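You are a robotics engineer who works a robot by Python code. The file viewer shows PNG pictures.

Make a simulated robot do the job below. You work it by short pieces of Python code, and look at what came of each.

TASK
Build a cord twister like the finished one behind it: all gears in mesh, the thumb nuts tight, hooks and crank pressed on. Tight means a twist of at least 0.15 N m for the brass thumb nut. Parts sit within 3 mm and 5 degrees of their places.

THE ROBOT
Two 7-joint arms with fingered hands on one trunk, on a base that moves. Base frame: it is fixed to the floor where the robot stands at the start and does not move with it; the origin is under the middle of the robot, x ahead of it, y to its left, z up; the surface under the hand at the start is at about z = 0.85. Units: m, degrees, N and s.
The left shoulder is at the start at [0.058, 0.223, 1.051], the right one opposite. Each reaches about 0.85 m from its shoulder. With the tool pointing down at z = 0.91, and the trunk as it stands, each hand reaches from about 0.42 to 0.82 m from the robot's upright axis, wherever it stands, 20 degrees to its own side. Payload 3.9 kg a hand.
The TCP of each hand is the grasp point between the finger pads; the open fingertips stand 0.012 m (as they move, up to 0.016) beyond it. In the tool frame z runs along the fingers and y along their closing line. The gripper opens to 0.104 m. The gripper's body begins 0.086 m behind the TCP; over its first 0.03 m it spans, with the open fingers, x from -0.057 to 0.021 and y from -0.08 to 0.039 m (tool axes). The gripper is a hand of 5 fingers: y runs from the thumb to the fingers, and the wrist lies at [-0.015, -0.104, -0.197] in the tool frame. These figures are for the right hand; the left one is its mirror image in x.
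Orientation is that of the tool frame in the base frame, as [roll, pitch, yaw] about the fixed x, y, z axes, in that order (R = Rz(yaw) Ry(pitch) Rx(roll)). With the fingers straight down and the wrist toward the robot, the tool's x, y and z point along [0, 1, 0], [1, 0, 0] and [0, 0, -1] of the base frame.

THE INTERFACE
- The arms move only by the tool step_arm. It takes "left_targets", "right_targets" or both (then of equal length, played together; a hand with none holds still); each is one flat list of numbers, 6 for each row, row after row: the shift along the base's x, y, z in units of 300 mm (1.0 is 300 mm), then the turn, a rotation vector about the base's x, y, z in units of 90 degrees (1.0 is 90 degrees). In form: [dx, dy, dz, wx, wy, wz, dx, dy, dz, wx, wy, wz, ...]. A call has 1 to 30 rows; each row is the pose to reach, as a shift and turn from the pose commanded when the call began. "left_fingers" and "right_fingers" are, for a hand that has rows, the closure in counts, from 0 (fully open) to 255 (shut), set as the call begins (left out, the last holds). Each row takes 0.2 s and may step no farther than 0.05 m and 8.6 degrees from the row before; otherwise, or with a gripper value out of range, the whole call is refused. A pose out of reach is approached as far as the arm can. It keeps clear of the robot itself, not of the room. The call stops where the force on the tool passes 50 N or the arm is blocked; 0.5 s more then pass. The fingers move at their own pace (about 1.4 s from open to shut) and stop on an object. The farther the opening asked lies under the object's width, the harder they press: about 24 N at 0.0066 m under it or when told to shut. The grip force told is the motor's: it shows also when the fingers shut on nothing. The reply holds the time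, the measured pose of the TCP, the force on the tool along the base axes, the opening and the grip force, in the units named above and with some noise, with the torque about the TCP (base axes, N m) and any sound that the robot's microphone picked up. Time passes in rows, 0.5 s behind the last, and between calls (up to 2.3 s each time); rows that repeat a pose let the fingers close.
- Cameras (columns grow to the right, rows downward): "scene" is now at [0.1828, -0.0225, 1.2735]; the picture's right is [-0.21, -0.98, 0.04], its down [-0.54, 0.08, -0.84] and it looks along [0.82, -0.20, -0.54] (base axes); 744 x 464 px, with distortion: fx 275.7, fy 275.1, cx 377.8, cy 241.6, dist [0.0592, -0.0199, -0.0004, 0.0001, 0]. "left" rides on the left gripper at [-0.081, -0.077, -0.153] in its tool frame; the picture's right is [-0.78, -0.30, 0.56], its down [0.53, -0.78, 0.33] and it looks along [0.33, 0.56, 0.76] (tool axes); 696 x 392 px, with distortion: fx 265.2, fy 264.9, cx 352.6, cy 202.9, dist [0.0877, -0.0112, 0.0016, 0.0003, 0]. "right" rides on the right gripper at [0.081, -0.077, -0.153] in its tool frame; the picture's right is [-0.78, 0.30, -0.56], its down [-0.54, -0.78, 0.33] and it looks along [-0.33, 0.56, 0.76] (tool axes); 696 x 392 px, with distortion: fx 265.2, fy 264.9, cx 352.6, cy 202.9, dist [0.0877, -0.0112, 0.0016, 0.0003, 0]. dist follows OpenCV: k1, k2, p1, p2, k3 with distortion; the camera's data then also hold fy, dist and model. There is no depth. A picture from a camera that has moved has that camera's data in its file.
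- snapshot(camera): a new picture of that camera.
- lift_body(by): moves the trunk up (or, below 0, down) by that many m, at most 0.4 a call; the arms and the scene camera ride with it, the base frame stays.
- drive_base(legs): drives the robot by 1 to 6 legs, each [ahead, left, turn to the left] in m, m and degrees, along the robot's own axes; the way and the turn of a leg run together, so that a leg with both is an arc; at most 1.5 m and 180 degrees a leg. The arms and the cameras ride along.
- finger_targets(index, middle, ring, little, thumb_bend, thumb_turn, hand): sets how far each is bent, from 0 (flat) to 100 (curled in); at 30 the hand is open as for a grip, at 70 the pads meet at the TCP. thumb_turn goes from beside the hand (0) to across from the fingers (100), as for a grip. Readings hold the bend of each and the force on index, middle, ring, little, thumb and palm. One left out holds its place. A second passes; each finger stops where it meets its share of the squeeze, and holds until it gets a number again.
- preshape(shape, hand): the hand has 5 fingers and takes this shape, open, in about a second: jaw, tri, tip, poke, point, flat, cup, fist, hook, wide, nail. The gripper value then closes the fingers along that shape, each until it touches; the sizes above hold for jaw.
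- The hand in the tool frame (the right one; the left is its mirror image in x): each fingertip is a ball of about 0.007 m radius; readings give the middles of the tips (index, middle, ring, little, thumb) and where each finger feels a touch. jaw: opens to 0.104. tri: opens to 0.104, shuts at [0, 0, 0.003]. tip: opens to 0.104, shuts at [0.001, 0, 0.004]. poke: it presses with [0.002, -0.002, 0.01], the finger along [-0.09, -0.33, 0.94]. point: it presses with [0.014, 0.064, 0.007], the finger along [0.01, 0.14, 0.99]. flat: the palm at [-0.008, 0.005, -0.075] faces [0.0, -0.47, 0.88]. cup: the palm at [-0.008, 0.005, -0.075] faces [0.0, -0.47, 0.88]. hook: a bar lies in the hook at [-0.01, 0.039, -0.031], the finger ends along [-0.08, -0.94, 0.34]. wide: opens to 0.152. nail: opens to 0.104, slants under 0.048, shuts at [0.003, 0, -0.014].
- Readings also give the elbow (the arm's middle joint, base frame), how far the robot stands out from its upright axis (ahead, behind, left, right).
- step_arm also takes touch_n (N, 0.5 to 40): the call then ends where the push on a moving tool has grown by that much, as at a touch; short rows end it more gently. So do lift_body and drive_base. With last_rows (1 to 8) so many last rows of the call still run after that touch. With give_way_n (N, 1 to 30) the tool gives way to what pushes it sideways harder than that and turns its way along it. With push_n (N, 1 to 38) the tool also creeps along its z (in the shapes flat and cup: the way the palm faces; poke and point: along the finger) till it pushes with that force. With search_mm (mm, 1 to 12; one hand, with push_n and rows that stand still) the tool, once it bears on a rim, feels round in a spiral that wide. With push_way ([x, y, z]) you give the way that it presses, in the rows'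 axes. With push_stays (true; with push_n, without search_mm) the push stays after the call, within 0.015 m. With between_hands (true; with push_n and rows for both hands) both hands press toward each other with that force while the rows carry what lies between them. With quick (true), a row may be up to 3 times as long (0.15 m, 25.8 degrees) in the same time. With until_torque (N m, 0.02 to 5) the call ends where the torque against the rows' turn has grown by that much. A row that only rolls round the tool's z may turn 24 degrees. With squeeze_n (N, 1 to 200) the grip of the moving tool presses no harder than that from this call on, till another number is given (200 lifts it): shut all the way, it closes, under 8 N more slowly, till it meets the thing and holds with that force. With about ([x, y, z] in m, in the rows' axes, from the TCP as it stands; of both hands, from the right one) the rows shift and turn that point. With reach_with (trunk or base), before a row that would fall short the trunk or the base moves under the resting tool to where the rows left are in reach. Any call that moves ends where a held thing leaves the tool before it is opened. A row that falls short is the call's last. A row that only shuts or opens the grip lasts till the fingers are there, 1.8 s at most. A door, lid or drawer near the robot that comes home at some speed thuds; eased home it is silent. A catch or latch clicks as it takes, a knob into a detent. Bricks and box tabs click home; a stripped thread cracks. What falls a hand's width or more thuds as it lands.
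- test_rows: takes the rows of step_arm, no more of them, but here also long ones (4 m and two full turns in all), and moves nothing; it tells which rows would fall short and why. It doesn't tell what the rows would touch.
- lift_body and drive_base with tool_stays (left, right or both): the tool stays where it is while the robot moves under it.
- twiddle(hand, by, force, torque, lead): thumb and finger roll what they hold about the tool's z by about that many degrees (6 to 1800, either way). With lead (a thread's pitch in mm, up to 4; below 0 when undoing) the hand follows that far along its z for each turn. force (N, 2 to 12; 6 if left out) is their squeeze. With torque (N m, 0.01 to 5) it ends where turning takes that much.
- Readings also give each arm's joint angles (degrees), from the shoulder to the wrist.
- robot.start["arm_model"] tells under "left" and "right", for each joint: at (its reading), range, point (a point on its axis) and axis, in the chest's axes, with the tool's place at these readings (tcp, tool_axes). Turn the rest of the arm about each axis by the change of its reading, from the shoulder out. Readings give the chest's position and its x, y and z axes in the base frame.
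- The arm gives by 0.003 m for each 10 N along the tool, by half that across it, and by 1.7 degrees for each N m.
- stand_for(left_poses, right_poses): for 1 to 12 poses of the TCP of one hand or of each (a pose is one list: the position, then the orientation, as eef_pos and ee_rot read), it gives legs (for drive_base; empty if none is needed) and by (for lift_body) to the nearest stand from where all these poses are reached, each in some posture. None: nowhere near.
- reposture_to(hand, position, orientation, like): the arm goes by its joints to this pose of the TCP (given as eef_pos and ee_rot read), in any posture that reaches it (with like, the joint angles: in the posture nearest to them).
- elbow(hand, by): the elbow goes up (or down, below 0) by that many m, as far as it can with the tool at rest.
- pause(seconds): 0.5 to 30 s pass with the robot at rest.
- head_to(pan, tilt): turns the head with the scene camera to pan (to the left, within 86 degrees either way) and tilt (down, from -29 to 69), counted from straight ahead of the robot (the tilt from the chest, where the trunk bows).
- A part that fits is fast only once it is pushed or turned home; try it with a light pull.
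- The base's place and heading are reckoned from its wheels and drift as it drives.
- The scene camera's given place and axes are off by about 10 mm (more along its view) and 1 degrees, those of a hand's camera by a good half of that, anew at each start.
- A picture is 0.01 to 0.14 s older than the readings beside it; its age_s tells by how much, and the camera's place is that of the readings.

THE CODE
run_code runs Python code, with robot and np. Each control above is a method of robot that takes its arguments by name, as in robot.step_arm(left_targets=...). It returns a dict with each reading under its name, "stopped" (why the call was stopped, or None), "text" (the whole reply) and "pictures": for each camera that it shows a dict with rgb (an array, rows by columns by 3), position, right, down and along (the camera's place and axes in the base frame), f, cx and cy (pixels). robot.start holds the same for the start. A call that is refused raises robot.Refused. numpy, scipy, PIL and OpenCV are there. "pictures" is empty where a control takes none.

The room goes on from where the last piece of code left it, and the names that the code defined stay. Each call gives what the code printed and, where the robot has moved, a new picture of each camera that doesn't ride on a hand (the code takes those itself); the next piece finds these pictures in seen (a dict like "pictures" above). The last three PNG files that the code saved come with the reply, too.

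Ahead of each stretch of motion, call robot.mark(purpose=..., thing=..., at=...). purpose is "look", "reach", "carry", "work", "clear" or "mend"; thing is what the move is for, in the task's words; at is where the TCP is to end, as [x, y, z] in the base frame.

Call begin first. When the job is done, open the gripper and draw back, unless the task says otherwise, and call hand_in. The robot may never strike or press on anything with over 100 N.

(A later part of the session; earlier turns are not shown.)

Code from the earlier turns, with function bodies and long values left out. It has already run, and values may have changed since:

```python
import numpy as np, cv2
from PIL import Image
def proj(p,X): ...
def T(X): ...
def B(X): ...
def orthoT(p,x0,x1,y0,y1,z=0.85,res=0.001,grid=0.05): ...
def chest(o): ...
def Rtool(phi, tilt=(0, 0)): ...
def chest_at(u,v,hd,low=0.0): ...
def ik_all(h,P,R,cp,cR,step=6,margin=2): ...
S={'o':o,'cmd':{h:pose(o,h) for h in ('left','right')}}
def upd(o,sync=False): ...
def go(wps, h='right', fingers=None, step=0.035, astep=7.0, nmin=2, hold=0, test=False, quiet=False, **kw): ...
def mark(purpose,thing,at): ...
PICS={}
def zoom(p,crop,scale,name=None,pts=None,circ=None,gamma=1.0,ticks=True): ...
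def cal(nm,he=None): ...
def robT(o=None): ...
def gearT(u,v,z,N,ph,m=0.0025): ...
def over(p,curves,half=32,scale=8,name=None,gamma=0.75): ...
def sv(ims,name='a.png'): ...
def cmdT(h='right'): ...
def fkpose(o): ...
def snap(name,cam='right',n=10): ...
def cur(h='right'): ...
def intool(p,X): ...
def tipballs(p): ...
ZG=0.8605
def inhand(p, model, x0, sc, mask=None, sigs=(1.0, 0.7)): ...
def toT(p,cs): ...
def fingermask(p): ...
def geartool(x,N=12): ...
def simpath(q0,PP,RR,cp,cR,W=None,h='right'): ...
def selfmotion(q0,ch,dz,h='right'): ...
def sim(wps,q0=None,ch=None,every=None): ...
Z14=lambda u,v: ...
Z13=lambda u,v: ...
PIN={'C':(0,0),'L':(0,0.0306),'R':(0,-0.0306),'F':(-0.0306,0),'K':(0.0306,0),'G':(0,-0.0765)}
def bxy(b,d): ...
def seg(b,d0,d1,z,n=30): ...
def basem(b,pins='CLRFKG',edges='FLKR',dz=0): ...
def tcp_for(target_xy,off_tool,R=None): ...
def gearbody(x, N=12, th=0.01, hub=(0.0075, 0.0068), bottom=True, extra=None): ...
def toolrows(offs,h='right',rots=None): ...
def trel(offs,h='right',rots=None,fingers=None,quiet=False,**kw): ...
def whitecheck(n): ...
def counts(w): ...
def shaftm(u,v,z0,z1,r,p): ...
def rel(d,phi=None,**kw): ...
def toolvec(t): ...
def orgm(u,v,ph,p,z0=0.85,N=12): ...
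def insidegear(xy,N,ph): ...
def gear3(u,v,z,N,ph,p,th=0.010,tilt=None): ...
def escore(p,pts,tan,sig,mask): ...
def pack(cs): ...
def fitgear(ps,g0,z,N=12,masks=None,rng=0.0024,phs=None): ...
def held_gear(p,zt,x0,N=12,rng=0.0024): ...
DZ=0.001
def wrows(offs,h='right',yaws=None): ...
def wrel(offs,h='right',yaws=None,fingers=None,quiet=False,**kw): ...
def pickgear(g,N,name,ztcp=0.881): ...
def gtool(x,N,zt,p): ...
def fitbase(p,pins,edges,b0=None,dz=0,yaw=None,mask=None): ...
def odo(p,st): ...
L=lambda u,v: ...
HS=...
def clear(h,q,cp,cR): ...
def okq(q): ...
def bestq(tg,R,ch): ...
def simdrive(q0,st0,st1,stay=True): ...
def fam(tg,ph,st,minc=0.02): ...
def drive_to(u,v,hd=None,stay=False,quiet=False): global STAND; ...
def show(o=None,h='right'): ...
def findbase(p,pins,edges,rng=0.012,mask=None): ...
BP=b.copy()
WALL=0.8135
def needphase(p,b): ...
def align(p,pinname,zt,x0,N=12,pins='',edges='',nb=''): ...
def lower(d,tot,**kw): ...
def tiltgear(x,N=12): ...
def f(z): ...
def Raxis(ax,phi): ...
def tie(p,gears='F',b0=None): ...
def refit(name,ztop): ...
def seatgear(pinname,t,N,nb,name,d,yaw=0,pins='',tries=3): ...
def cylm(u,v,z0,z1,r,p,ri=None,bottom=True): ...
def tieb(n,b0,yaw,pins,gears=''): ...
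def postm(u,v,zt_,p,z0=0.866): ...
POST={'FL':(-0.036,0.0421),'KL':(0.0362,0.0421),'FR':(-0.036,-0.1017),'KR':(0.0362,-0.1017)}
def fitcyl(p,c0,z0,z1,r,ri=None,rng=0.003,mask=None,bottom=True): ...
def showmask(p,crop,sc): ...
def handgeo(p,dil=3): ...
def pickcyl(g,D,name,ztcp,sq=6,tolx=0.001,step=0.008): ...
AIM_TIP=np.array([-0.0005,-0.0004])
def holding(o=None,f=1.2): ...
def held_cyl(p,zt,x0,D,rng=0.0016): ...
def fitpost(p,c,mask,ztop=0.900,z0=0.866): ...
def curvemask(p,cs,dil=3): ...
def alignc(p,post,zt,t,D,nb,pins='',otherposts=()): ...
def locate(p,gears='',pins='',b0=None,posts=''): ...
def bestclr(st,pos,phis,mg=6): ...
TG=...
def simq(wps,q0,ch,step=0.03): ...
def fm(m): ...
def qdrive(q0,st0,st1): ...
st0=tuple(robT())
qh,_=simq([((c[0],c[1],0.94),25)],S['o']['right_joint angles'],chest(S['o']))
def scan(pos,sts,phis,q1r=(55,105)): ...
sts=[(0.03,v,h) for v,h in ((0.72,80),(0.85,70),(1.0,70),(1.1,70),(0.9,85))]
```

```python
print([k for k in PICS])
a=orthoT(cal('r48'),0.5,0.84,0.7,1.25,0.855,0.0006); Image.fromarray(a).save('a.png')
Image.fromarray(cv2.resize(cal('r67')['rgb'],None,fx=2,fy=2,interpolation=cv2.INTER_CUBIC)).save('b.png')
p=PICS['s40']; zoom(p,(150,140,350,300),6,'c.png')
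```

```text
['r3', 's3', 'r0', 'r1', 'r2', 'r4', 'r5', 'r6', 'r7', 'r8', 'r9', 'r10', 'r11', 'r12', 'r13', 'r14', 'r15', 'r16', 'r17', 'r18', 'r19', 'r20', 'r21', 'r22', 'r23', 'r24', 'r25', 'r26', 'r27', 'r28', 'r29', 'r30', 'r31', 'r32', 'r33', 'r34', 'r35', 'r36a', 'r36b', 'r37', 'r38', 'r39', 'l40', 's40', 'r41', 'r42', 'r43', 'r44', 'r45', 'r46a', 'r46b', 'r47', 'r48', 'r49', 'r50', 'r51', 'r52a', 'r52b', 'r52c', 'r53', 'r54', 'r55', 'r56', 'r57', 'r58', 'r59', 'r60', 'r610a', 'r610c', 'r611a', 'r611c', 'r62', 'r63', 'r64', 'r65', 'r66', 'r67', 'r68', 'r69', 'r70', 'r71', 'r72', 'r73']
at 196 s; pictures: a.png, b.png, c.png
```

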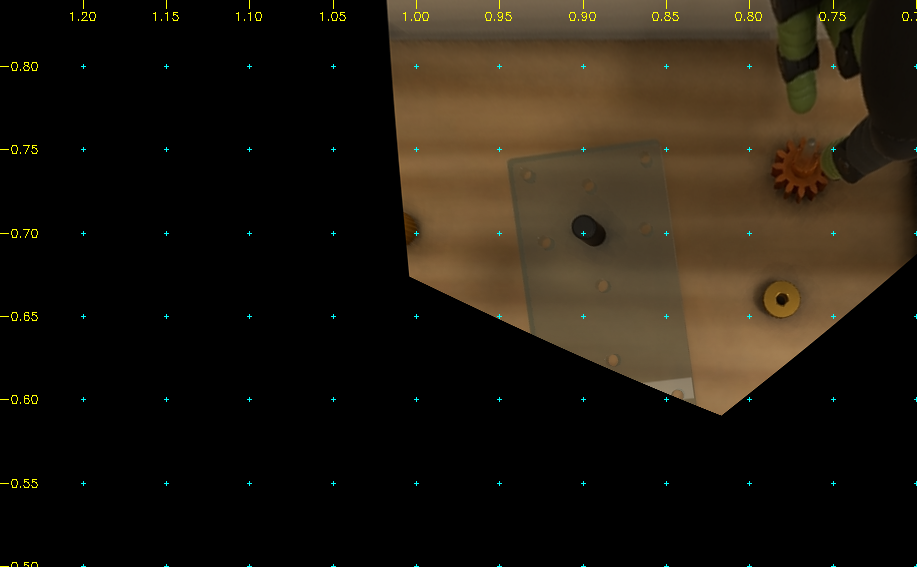

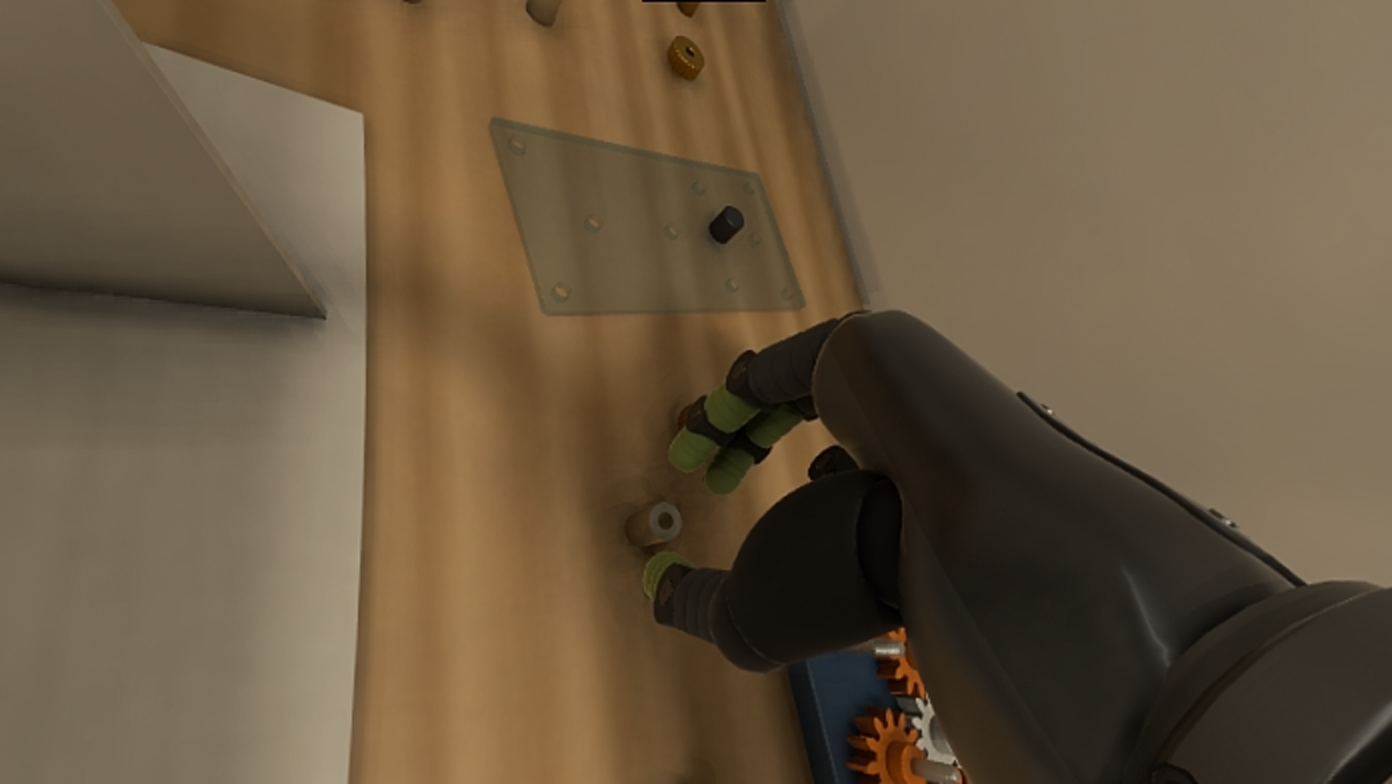

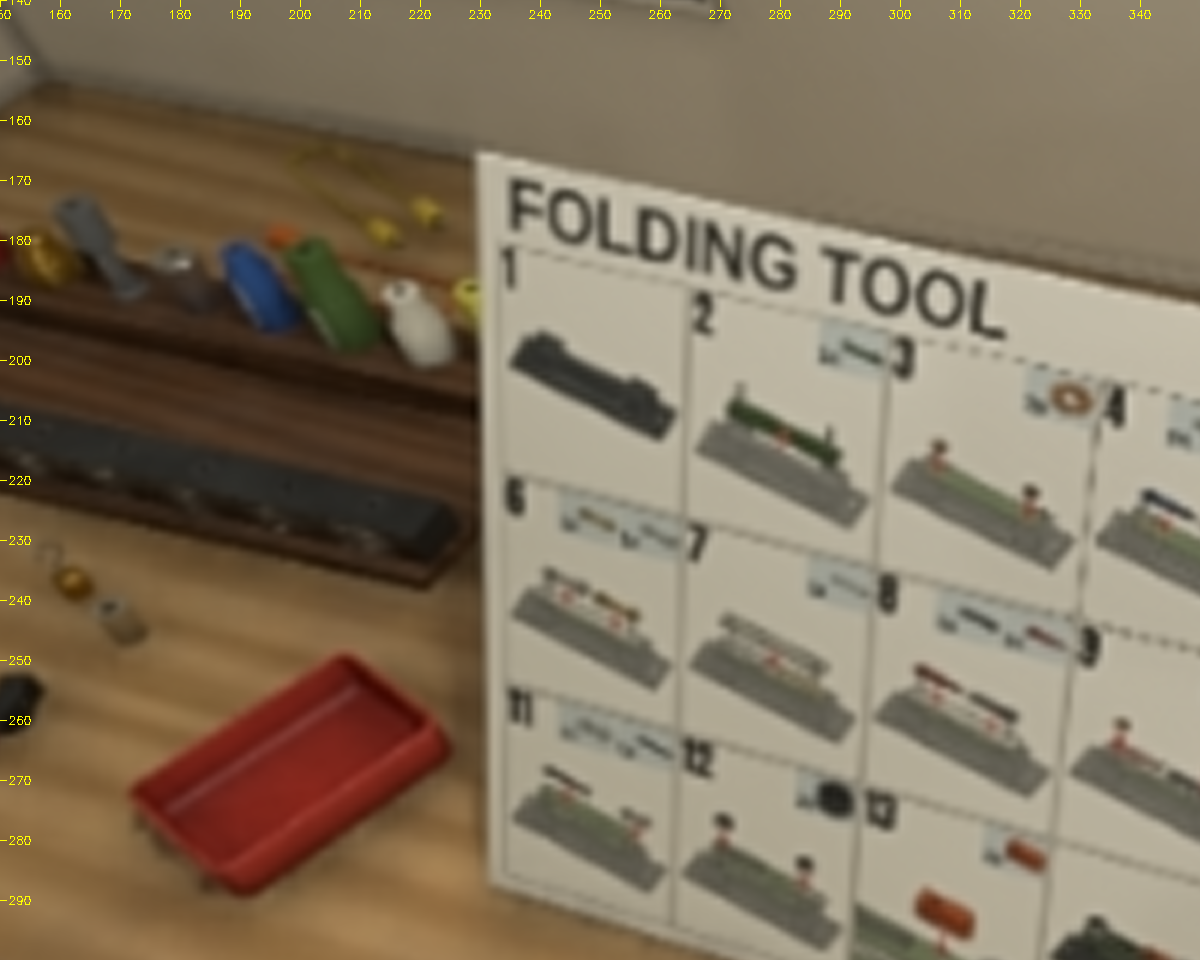

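```python
c=cur(); st0=tuple(robT())
for zt_ in (0.96,):
  qh,_=simq([((c[0],c[1],zt_),25)],S['o']['right_joint angles'],chest(S['o'])); print(qh.round(0))
  for st in [(0.03,0.72,80),(0.03,0.76,75),(0.03,0.78,70),(0.03,0.76,80)]:
    for dz in (0,-0.03,-0.05):
        print(st,dz); q=selfmotion(qh,chest_at(*st0),dz) if dz else qh
        q=simdrive(q,st0,st,False); ch=chest_at(*st); g=TG['or4'][0]
        qa,m=simq([((g[0],g[1],0.94),25),(g,25)],q,ch); print('    or4',qa.round(0),fm(m))
        g2=TG['K'][0]; qb,m=simq([((g[0],g[1],0.94),25),((0.745,0.9,0.95),15),((g2[0],g2[1],0.94),3),(g2,3)],qa,ch); print('    K  ',qb.round(0),fm(m))
```

```text
[  59.   90.  -77.  104. -133.   58. -104.]
(0.03, 0.72, 80) 0
  drive end [  59.   90.  -77.  104. -133.   58. -104.] tcp [0.651 1.016 0.961] phi 35 elbow [0.578 0.655 1.251] worst (0.033, 'cam') err 0.000 margin j5 31 min|q6| 58
    or4 [  60.   59.  -75.   54. -130.   51. -115.] 0.009u e0.000 j5:32 q6:51 dq10
    K   [  63.  123. -118.   97. -145.   25.  -79.] 0.018u e0.000 j5:19 q6:23 dq6
(0.03, 0.72, 80) -0.03
  drive end [ -13.   84.   -1.  104. -135.   62. -109.] tcp [0.651 1.016 0.961] phi 35 elbow [0.575 0.647 1.221] worst (0.033, 'cam') err 0.000 margin j5 29 min|q6| 62
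    or4 [  39.   49.  -25.   54. -154.   62. -131.] -0.052u e0.000 j5:9 q6:61 dq17
    K   [ -55.   33.   65.   97. -142.   61. -140.] -0.055u e0.000 j1:7 q6:60 dq27
(0.03, 0.72, 80) -0.05
  drive end [ -12.   80.    2.  104. -136.   65. -112.] tcp [0.651 1.016 0.961] phi 35 elbow [0.571 0.643 1.201] worst (0.033, 'cam') err 0.000 margin j5 28 min|q6| 65
    or4 [  39.   49.  -25.   54. -154.   62. -131.] -0.052u e0.000 j5:9 q6:61 dq16
    K   [ -55.   33.   65.   97. -142.   61. -140.] -0.055u e0.000 j1:7 q6:60 dq26
(0.03, 0.76, 75) 0
  drive end [  59.   90.  -77.  104. -133.   58. -104.] tcp [0.675 1.001 0.961] phi 30 elbow [0.57  0.647 1.251] worst (0.047, 'cam') err 0.000 margin j5 31 min|q6| 58
    or4 [  60.   59.  -76.   58. -132.   52. -114.] 0.009u e0.000 j5:31 q6:51 dq9
    K   [  62.  120. -116.   95. -143.   23.  -83.] 0.017u e0.000 j5:21 q6:21 dq6
(0.03, 0.76, 75) -0.03
  drive end [ -13.   84.   -1.  104. -135.   62. -109.] tcp [0.675 1.001 0.961] phi 30 elbow [0.566 0.639 1.221] worst (0.047, 'cam') err 0.000 margin j5 29 min|q6| 62
    or4 [  39.   48.  -26.   58. -154.   63. -131.] -0.055u e0.000 j5:9 q6:62 dq18
    K   [ -54.   36.   64.   95. -139.   59. -144.] -0.055u e0.000 j1:8 q6:58 dq30
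(0.03, 0.76, 75) -0.05
  drive end [ -12.   80.    2.  104. -136.   65. -112.] tcp [0.675 1.001 0.961] phi 30 elbow [0.562 0.636 1.201] worst (0.037, 'upper') err 0.000 margin j5 28 min|q6| 65
    or4 [  39.   48.  -26.   58. -154.   63. -131.] -0.054u e0.000 j5:9 q6:62 dq17
    K   [ -54.   36.   64.   95. -139.   59. -144.] -0.055u e0.000 j1:8 q6:58 dq30
(0.03, 0.78, 70) 0
  drive end [  59.   90.  -77.  104. -133.   58. -104.] tcp [0.693 0.964 0.961] phi 25 elbow [0.558 0.621 1.251] worst (0.059, 'cam') err 0.000 margin j5 31 min|q6| 58
    or4 [  62.   54.  -76.   57. -133.   52. -116.] 0.002u e0.000 j5:30 q6:52 dq7
    K   [  59.  116. -111.   94. -141.   23.  -87.] 0.010u e0.000 j5:23 q6:22 dq6
(0.03, 0.78, 70) -0.03
  drive end [ -13.   84.   -1.  104. -135.   62. -109.] tcp [0.693 0.964 0.961] phi 25 elbow [0.553 0.613 1.221] worst (0.052, 'upper') err 0.000 margin j5 29 min|q6| 62
    or4 [  42.   44.  -29.   57. -155.   63. -133.] -0.051u e0.000 j5:8 q6:62 dq17
    K   [ -51.   41.   60.   94. -139.   58. -144.] -0.051u e0.000 j5:9 q6:58 dq26
(0.03, 0.78, 70) -0.05
  drive end [ -12.   80.    2.  104. -136.   65. -112.] tcp [0.693 0.964 0.961] phi 25 elbow [0.55  0.61  1.201] worst (0.036, 'upper') err 0.000 margin j5 28 min|q6| 65
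    or4 [  42.   44.  -28.   57. -156.   63. -133.] -0.052u e0.000 j5:8 q6:62 dq17
    K   [ -51.   41.   60.   94. -139.   58. -144.] -0.051u e0.000 j5:9 q6:58 dq26
(0.03, 0.76, 80) 0
  drive end [  59.   90.  -77.  104. -133.   58. -104.] tcp [0.651 1.056 0.961] phi 35 elbow [0.578 0.695 1.251] worst (0.028, 'fing') err 0.000 margin j5 31 min|q6| 58
    or4 [  58.   67.  -77.   64. -131.   51. -110.] 0.023u e0.000 j5:32 q6:50 dq9
    K   [  66.  127. -121.   95. -144.   21.  -84.] 0.030u e0.000 j2:17 q6:18 dq6
(0.03, 0.76, 80) -0.03
  drive end [ -13.   84.   -1.  104. -135.   62. -109.] tcp [0.651 1.056 0.961] phi 35 elbow [0.575 0.687 1.221] worst (0.028, 'fing') err 0.000 margin j5 29 min|q6| 62
    or4 [  29.   56.  -22.   64. -151.   63. -127.] -0.053u e0.000 j5:13 q6:62 dq15
    K   [ -56.   30.   69.   95. -138.   59. -148.] -0.052u e0.000 j1:6 q6:58 dq27
(0.03, 0.76, 80) -0.05
  drive end [ -12.   80.    2.  104. -136.   65. -112.] tcp [0.651 1.056 0.961] phi 35 elbow [0.571 0.683 1.201] worst (0.028, 'fing') err 0.000 margin j5 28 min|q6| 65
    or4 [  29.   55.  -21.   64. -151.   63. -127.] -0.054u e0.000 j5:13 q6:63 dq14
    K   [ -57.   30.   69.   95. -138.   58. -147.] -0.051u e0.000 j1:5 q6:57 dq27
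at 196 s; pictures: none, as the robot has not moved
```

```python
c=cur(); st=(0.03,0.88,70)
qh,_=simq([((c[0],c[1],0.97),20)],S['o']['right_joint angles'],chest(S['o'])); q=simdrive(qh,st0,st,False); g=TG['or4'][0]
qa,m=simq([((g[0],g[1],0.93),15),(g,15)],q,chest_at(*st)); print('    or4',qa.round(0),fm(m))
mark('clear','spacer',(c[0],c[1],0.97))
o=go([((c[0],c[1],0.915),25),((c[0]+0.004,c[1]+0.01,0.97),20)],step=0.025)
p=snap('r74'); Image.fromarray(cv2.resize(p['rgb'],None,fx=2,fy=2,interpolation=cv2.INTER_CUBIC)).save('b.png')
```

```text
drive end [  60.   89.  -76.  104. -133.   63. -100.] tcp [0.693 1.064 0.971] phi 20 elbow [0.559 0.724 1.25 ] worst (0.053, 'fing') err 0.000 margin j5 31 min|q6| 63
    or4 [  57.   69.  -78.   77. -137.   57.  -98.] 0.026u e0.000 j5:27 q6:57 dq7
pos [0.7021 0.6898 0.9721] read [ 0.7  1.2 -0.6] cmd [-2.   0.5 -2.1] phi 20.3 z [-0.001  0.002] F [ 0.  -0.4 -0.4] M [-0.03 -0.01  0.01] open 0.0198 ff [0.1, 0.1, 0.0, 0.0, 0.0, 0.0]
  q [60, 88, -75, 102, -132, 63, -102] clr 0.082 cam elb [0.563 0.349 1.246] t 197.9
at 198 s; pictures: scene, b.png
```

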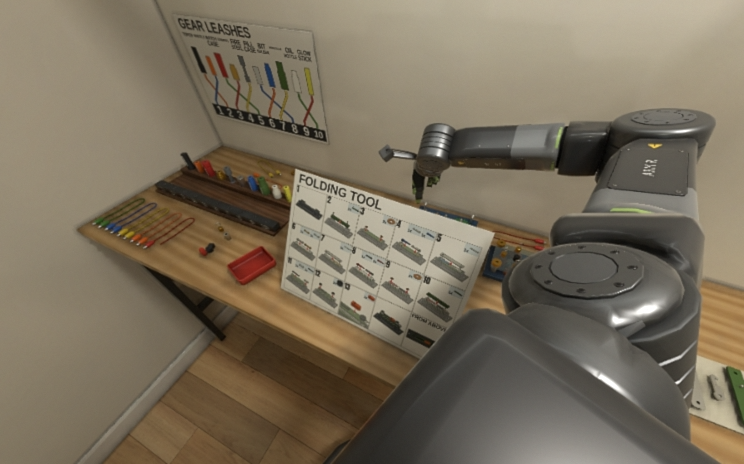

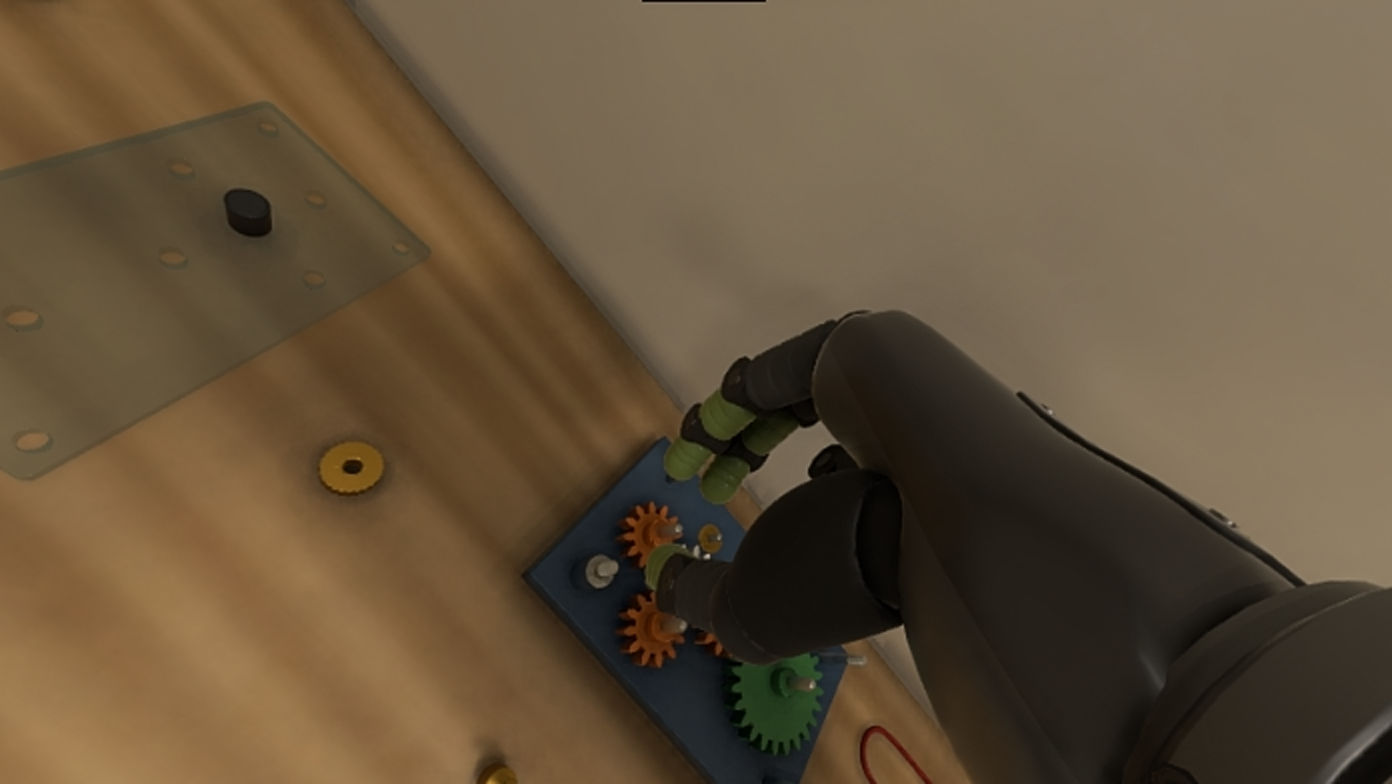

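```python
o=S['o']; print([ (k,o[k]) for k in o if 'stand' in k or 'out' in k or 'extent' in k]); print(cur('left'), T(o['left_elbow']) if 'left_elbow' in o else list(o.keys()))
```

```text
[("right joints allow a turn about the tool's z of", [160.0, -40.0]), ('stands out', [0.547, 0.317, 0.502, 0.622])]
[-0.01725559  1.01676933  1.29370328] [-0.27380836  0.89935895  1.2657    ]
at 198 s; pictures: none, as the robot has not moved
```

```python
st0=tuple(robT()); st=(0.03,0.91,70)
q=simdrive(S['o']['right_joint angles'],st0,st,False); g=TG['or4'][0]
qa,m=simq([((g[0],g[1],0.93),15),(g,15)],q,chest_at(*st)); print('    or4',qa.round(0),fm(m))
mark('reach','orange gear',(0.739,1.13,0.881))
o=drive_to(*st)
p=snap('r75'); Image.fromarray(cv2.resize(p['rgb'],None,fx=2,fy=2,interpolation=cv2.INTER_CUBIC)).save('b.png')
Image.fromarray(orthoT(p,0.5,0.86,0.9,1.35,0.855,0.0005)).save('a.png')
```

```text
drive end [  60.   88.  -75.  102. -132.   63. -102.] tcp [0.699 1.103 0.974] phi 20 elbow [0.561 0.761 1.246] worst (0.057, 'fing') err 0.000 margin j5 32 min|q6| 63
    or4 [  54.   74.  -78.   82. -137.   56.  -97.] 0.035u e0.000 j5:26 q6:55 dq6
robot [ 0.029  0.909 69.6  ] took 3.1
pos [0.6969 1.0937 0.971 ] read [ 0.2  1.4 -0.3] cmd [ 0.1  0.5 -0.1] phi 19.9 z [-0.002  0.001] F [ 0.6 -0.1  0.1] M [-0.    0.04 -0.02] open 0.0198 ff [0.0, 0.0, 0.1, 0.0, 0.1, 0.0]
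  q [60, 88, -75, 102, -132, 63, -102] clr 0.053 fing elb [0.557 0.754 1.245] t 201.0
at 201 s; pictures: scene, b.png, a.png
```

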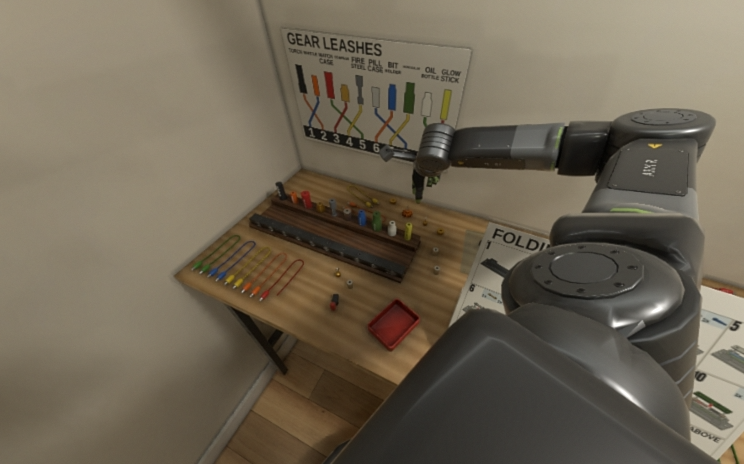

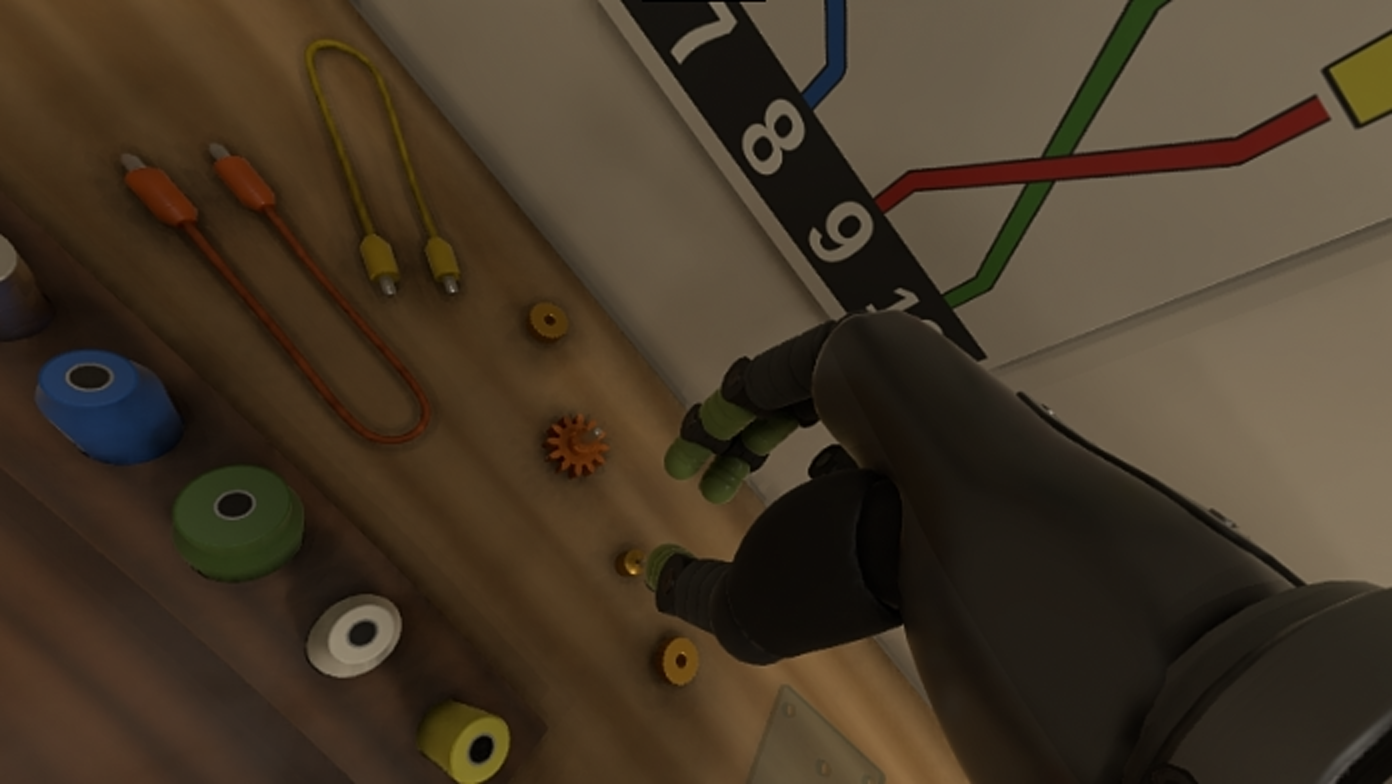

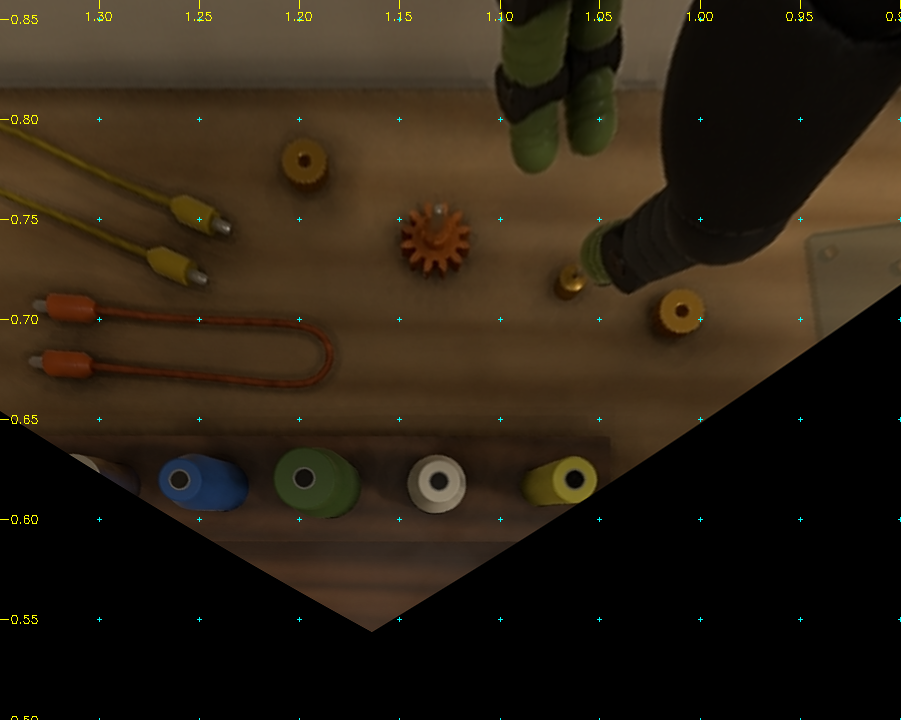

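```python
p=cal('r75'); g,s=fitgear([p],(0.738,1.132),ZG,12,rng=0.004); print(g,s)
sv([over(p,orgm(*g,p,N=12),32,8)])
s1=snap('s75','scene'); zoom(s1,(300,170,460,330),6,'b.png')
for k in ('r71','r74'):
    print(locate(cal(k),'FG' if k=='r71' else 'LFG')[2])
```

```text
[ 0.7389946   1.13252051 14.33404996] 0.5847287722612116
 F[0.8 0.5] ph19.3 s0.33 G[0.5 0.1] ph14.4 s0.29
 L[1.1 0.1] ph18.6 s0.53 F[ 0.9 -0. ] ph19.2 s0.55 G[0.8 0. ] ph0.4 s0.40
at 201 s; pictures: a.png, b.png
```

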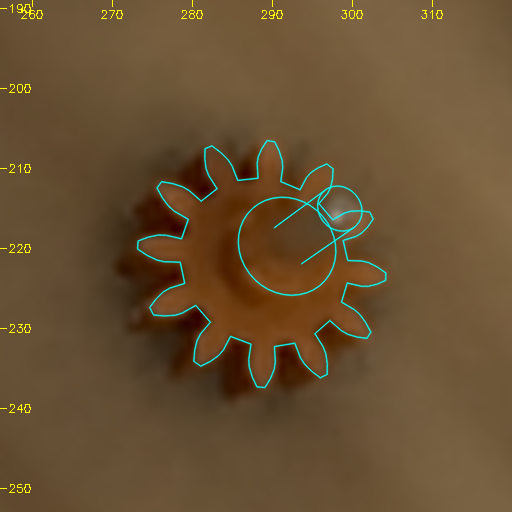

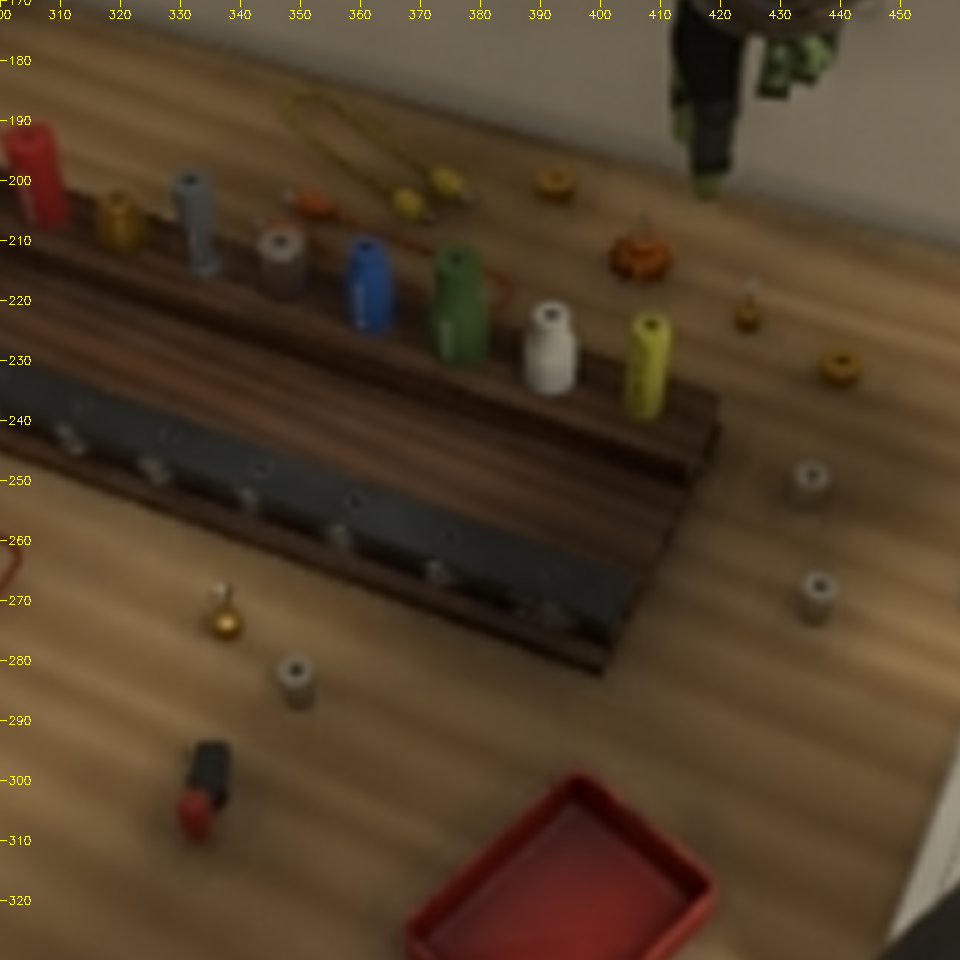

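```python
AIM=AIM_TIP; phi=-1
qa,m=simq([((g[0],g[1],0.93),phi),((g[0],g[1],0.881),phi)],S['o']['right_joint angles'],chest(S['o'])); print(qa.round(0),fm(m))
o=upd(robot.preshape(shape='tip',hand='right'))
xy=tcp_for(g,[AIM[0],AIM[1],0],Rtool(phi))
o=go([((xy[0]-0.012,xy[1]-0.008,0.945),4),((xy[0],xy[1],0.915),phi),((xy[0],xy[1],0.902),phi)],fingers=counts(0.026),step=0.014,astep=4)
p=snap('r76'); g,s=fitgear([p],g,ZG,12); print(g,s,intool(p,(g[0],g[1],0.876)))
sv([over(p,orgm(*g,p,N=12),50,7)])
```

```text
[  56.   68.  -76.   78. -138.   68.  -86.] 0.021u e0.000 j5:25 q6:65 dq4
pos [0.7408 1.1335 0.9039] read [-0.2 -0.  -0.7] cmd [-1.4 -0.5 -1.9] phi -1.0 z [-0.     0.003] F [-0.6  0.3  0.7] M [-0.02 -0.01  0.03] open 0.0248 ff [0.0, 0.0, 0.0, 0.1, 0.1, 0.0]
  q [58, 70, -75, 80, -137, 71, -87] clr 0.028 upper elb [0.563 0.84  1.191] t 204.4
[ 0.74047014  1.13097674 14.46887382] 0.5477433595506749 [-0.00257366 -0.00027953  0.02785329]
at 204 s; pictures: scene, a.png
```

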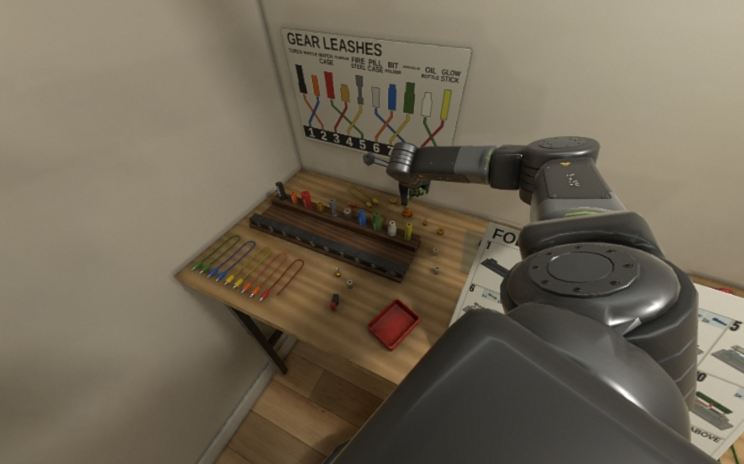

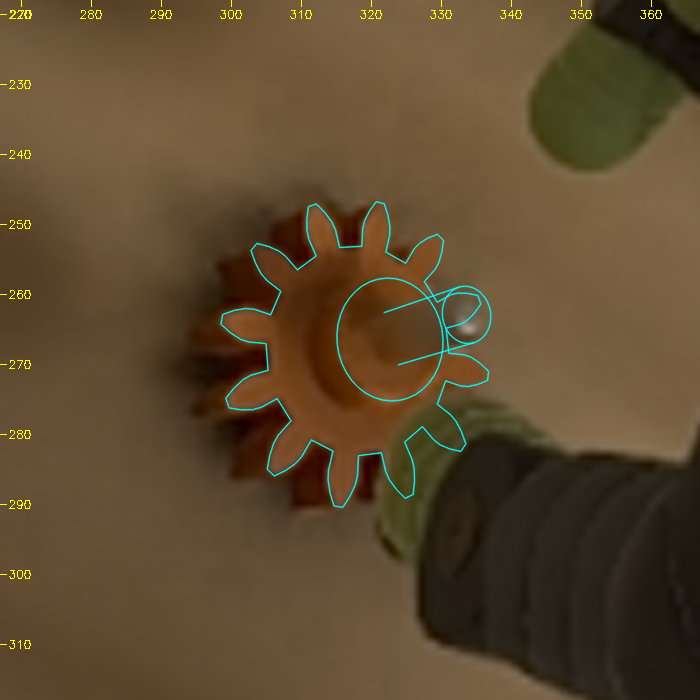

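```python
g,ok,p=pickgear(g,12,('r76','r77','r78')); print(ok)
zs=[T(PICS[n]['pose'][0])[2] for n in ('r77','r78')]; zt=np.mean(zs)-ZG; print(zt)
t,ph,s2,cv=held_gear(p,zt,AIM); print(t,ph,s2)
```

```text
pos [0.7416 1.1288 0.8803] read [-0.1  0.6 -0.7] cmd [-2.1  2.1 -1.1] phi -1.0 z [-0.     0.002] F [ 0.5  0.4 -1.1] M [ 0.02 -0.02  0.03] open 0.0248 ff [0.0, 0.1, 0.0, 0.0, 0.0, 0.1]
  q [55, 69, -75, 78, -138, 68, -86] clr 0.022 upper elb [0.562 0.841 1.184] t 205.9
[ 0.74063294  1.13152314 14.57646999] 0.4661968987992136 [ 0.00265679 -0.0010144   0.00425896]
pos [0.7409 1.1325 0.8808] read [-1.2  1.7 -0.8] cmd [-1.9  1.6 -1.7] phi -1.1 z [0.001 0.003] F [ 0.  -0.4  0.7] M [0.01 0.03 0.03] open 0.0001 ff [6.4, 0.0, 0.0, 0.0, 6.4, 0.0]
  q [56, 68, -75, 78, -138, 68, -86] clr 0.021 upper elb [0.561 0.844 1.183] t 207.6
[[0.0026, 0.0042, 0.0041], [-0.009, -0.0044, -0.052], [-0.0248, -0.0066, -0.06], [-0.0354, -0.0077, -0.0663], [0.0002, -0.0123, 0.0034]] [[0.0011, -0.0005, 0.0043], None, None, None, [-0.001, -0.0053, 0.0039]]
True
0.020044038991557378
[-0.00118768 -0.00257831  0.02004062] 17.04712749674115 0.4147760198126568
at 208 s; pictures: scene, a.png
```

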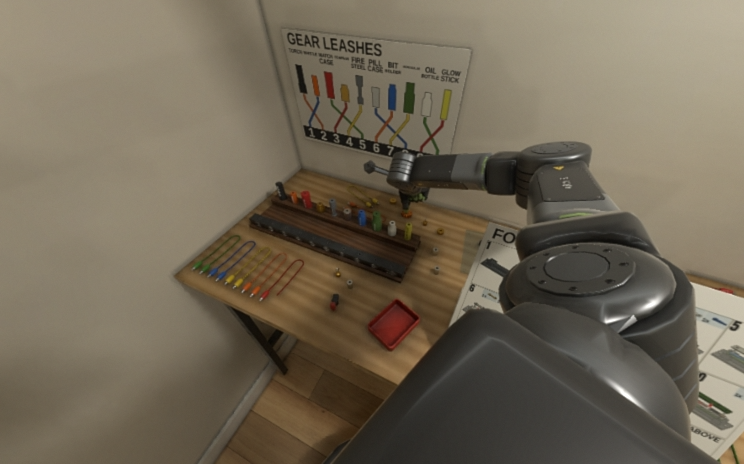

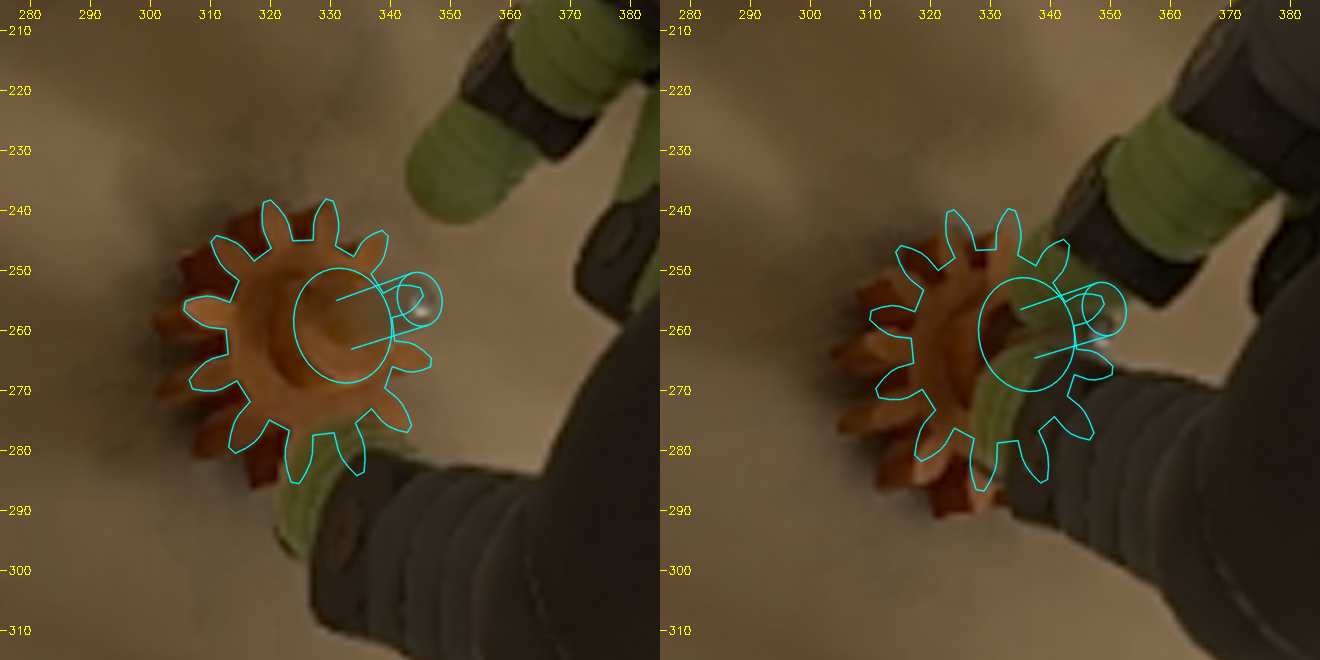

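```python
K=bxy(BP,PIN['K']); mark('carry','orange gear',(K[0]+0.002,K[1],0.8985))
c=cmdT(); o=go([(c+[0,0,0.012],None),(c+[-0.004,-0.012,0.05],0),((0.728,1.075,0.955),1)],step=0.016)
print(holding())
if holding():
    q=simdrive(S['o']['right_joint angles'],robT(),(0.03,0.5,70),False)
    o=drive_to(0.03,0.5,70); print(holding())
    p=snap('r79'); Image.fromarray(cv2.resize(p['rgb'],None,fx=2,fy=2,interpolation=cv2.INTER_CUBIC)).save('b.png')
```

```text
pos [0.7272 1.0741 0.9542] read [ 1.6  1.3 -0.2] cmd [0.8 0.9 0.8] phi 0.9 z [-0.001  0.002] F [-0.6  0.9 -0.3] M [0.05 0.   0.03] open 0.0001 ff [6.5, 0.0, 0.1, 0.0, 6.5, 0.0]
  q [57, 83, -73, 95, -134, 72, -88] clr 0.06 upper elb [0.561 0.771 1.231] t 209.8
True
  drive end [  57.   83.  -73.   95. -134.   72.  -88.] tcp [0.728 0.675 0.957] phi 1 elbow [0.564 0.37  1.233] worst (0.062, 'upper') err 0.000 margin j5 30 min|q6| 72
robot [ 0.029  0.509 70.4  ] took 2.3
pos [0.7293 0.6801 0.956 ] read [ 0.3  1.9 -0.9] cmd [ 0.1  0.6 -0.3] phi 1.5 z [-0.002  0.003] F [ 0.3  0.3 -0.2] M [ 0.03 -0.02  0.01] open 0.0001 ff [6.5, 0.1, 0.0, 0.0, 6.4, 0.0]
  q [58, 83, -73, 95, -134, 73, -88] clr 0.088 fore elb [0.567 0.374 1.231] t 212.1
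True
at 212 s; pictures: scene, b.png
```

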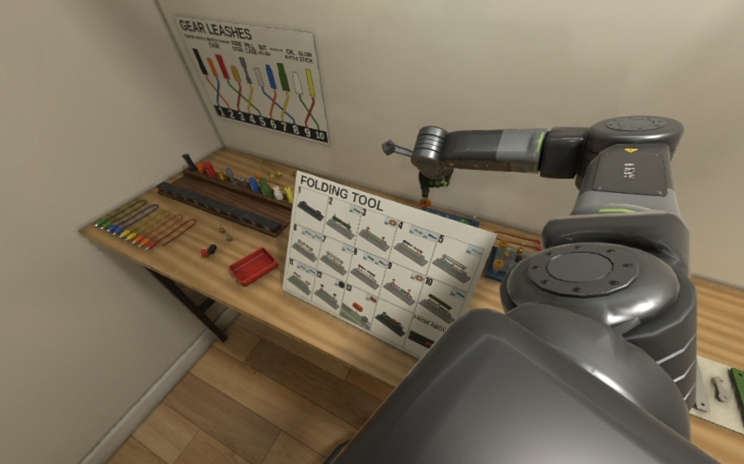

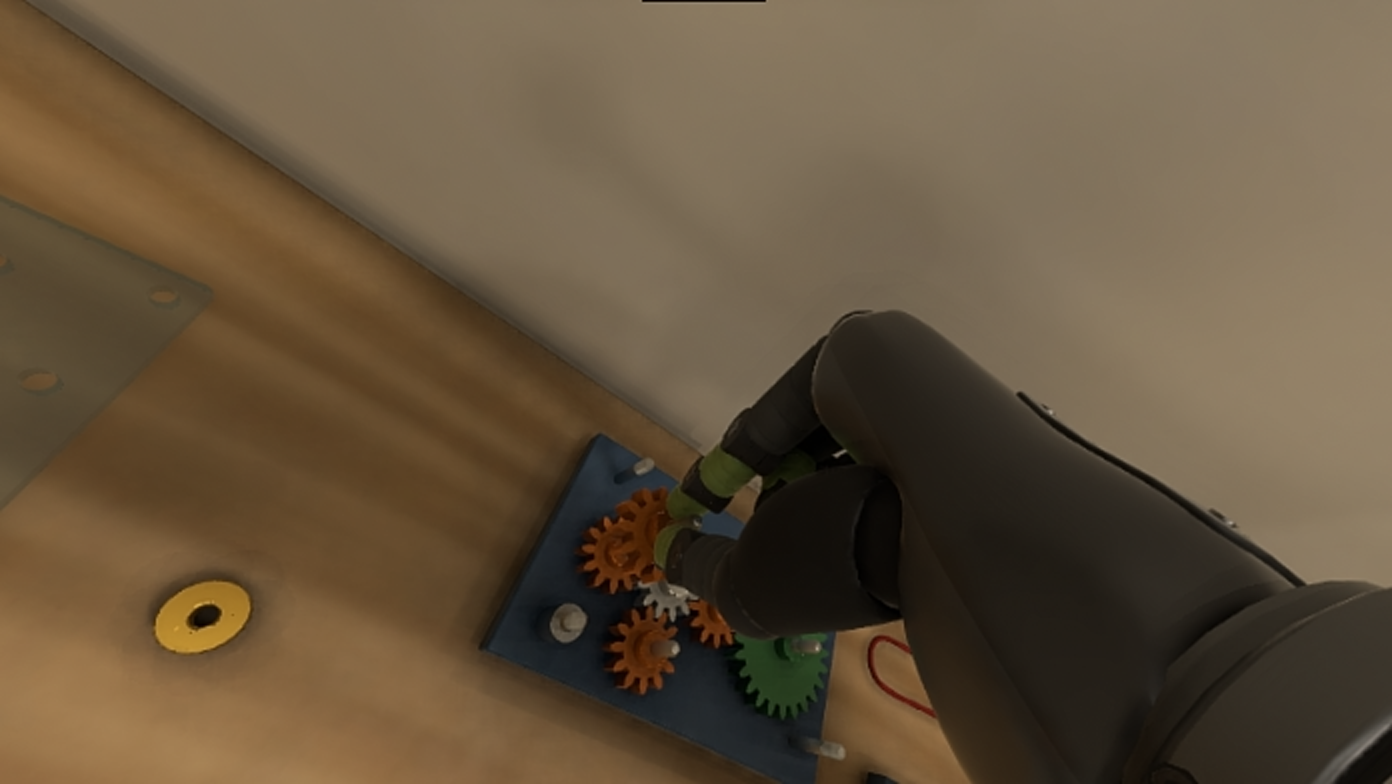

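```python
def rebase(p,gears,rng=0.005,setit=True):
    global BP,WALL
    A=[];Bq=[];W=[];cs=[]
    for k in gears:
        N=24 if k=='G' else 12; g_,s=fitgear([p],bxy(BP,PIN[k]),0.878,N,rng=rng); print(k,((g_[:2]-bxy(BP,PIN[k]))*1e3).round(1),'ph %.1f s %.2f'%(g_[2],s)); cs.append(gearT(g_[0],g_[1],0.878,N,g_[2]))
        if s>0.3: A.append(PIN[k]); Bq.append(g_[:2]); W.append(s*s)
    A=np.array(A,float);Bq=np.array(Bq);W=np.array(W)
    f=lambda x:np.r_[(np.array([bxy(x,a) for a in A])-Bq).ravel()*np.repeat(np.sqrt(W/W.mean()),2)/0.0004,(x[2]-BP[2])/0.7]
    from scipy.optimize import least_squares
    b=least_squares(f,BP,x_scale=[1e-3,1e-3,1]).x; print('BP',BP,'->',b.round(4))
    if setit: BP=b; WALL=b[0]+0.080
    return b,cs
p=cal('r79'); b,cs=rebase(p,'FGL')
t,ph,s2,cv=held_gear(p,zt,t); print(t,ph,s2)
cs+=sum([postm(*bxy(BP,POST[k]),0.9,p) for k in POST],[])+basem(BP,'','FL',DZ)
zoom(p,(230,200,440,392),5,'a.png',circ=[proj(p,B(c)) for c in cs+cv],gamma=0.7)
```

```text
F [-2.8  1.5] ph 19.3 s 0.70
G [-2.8  2.1] ph 0.9 s 0.33
L [-3.1  1.6] ph 17.9 s 0.59
BP [0.7336 0.6376 0.9   ] -> [0.7307 0.6393 1.0847]
[-0.00104146 -0.00261944  0.02004453] 19.568116793333036 0.3585157094447297
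at 212 s; pictures: a.png
```

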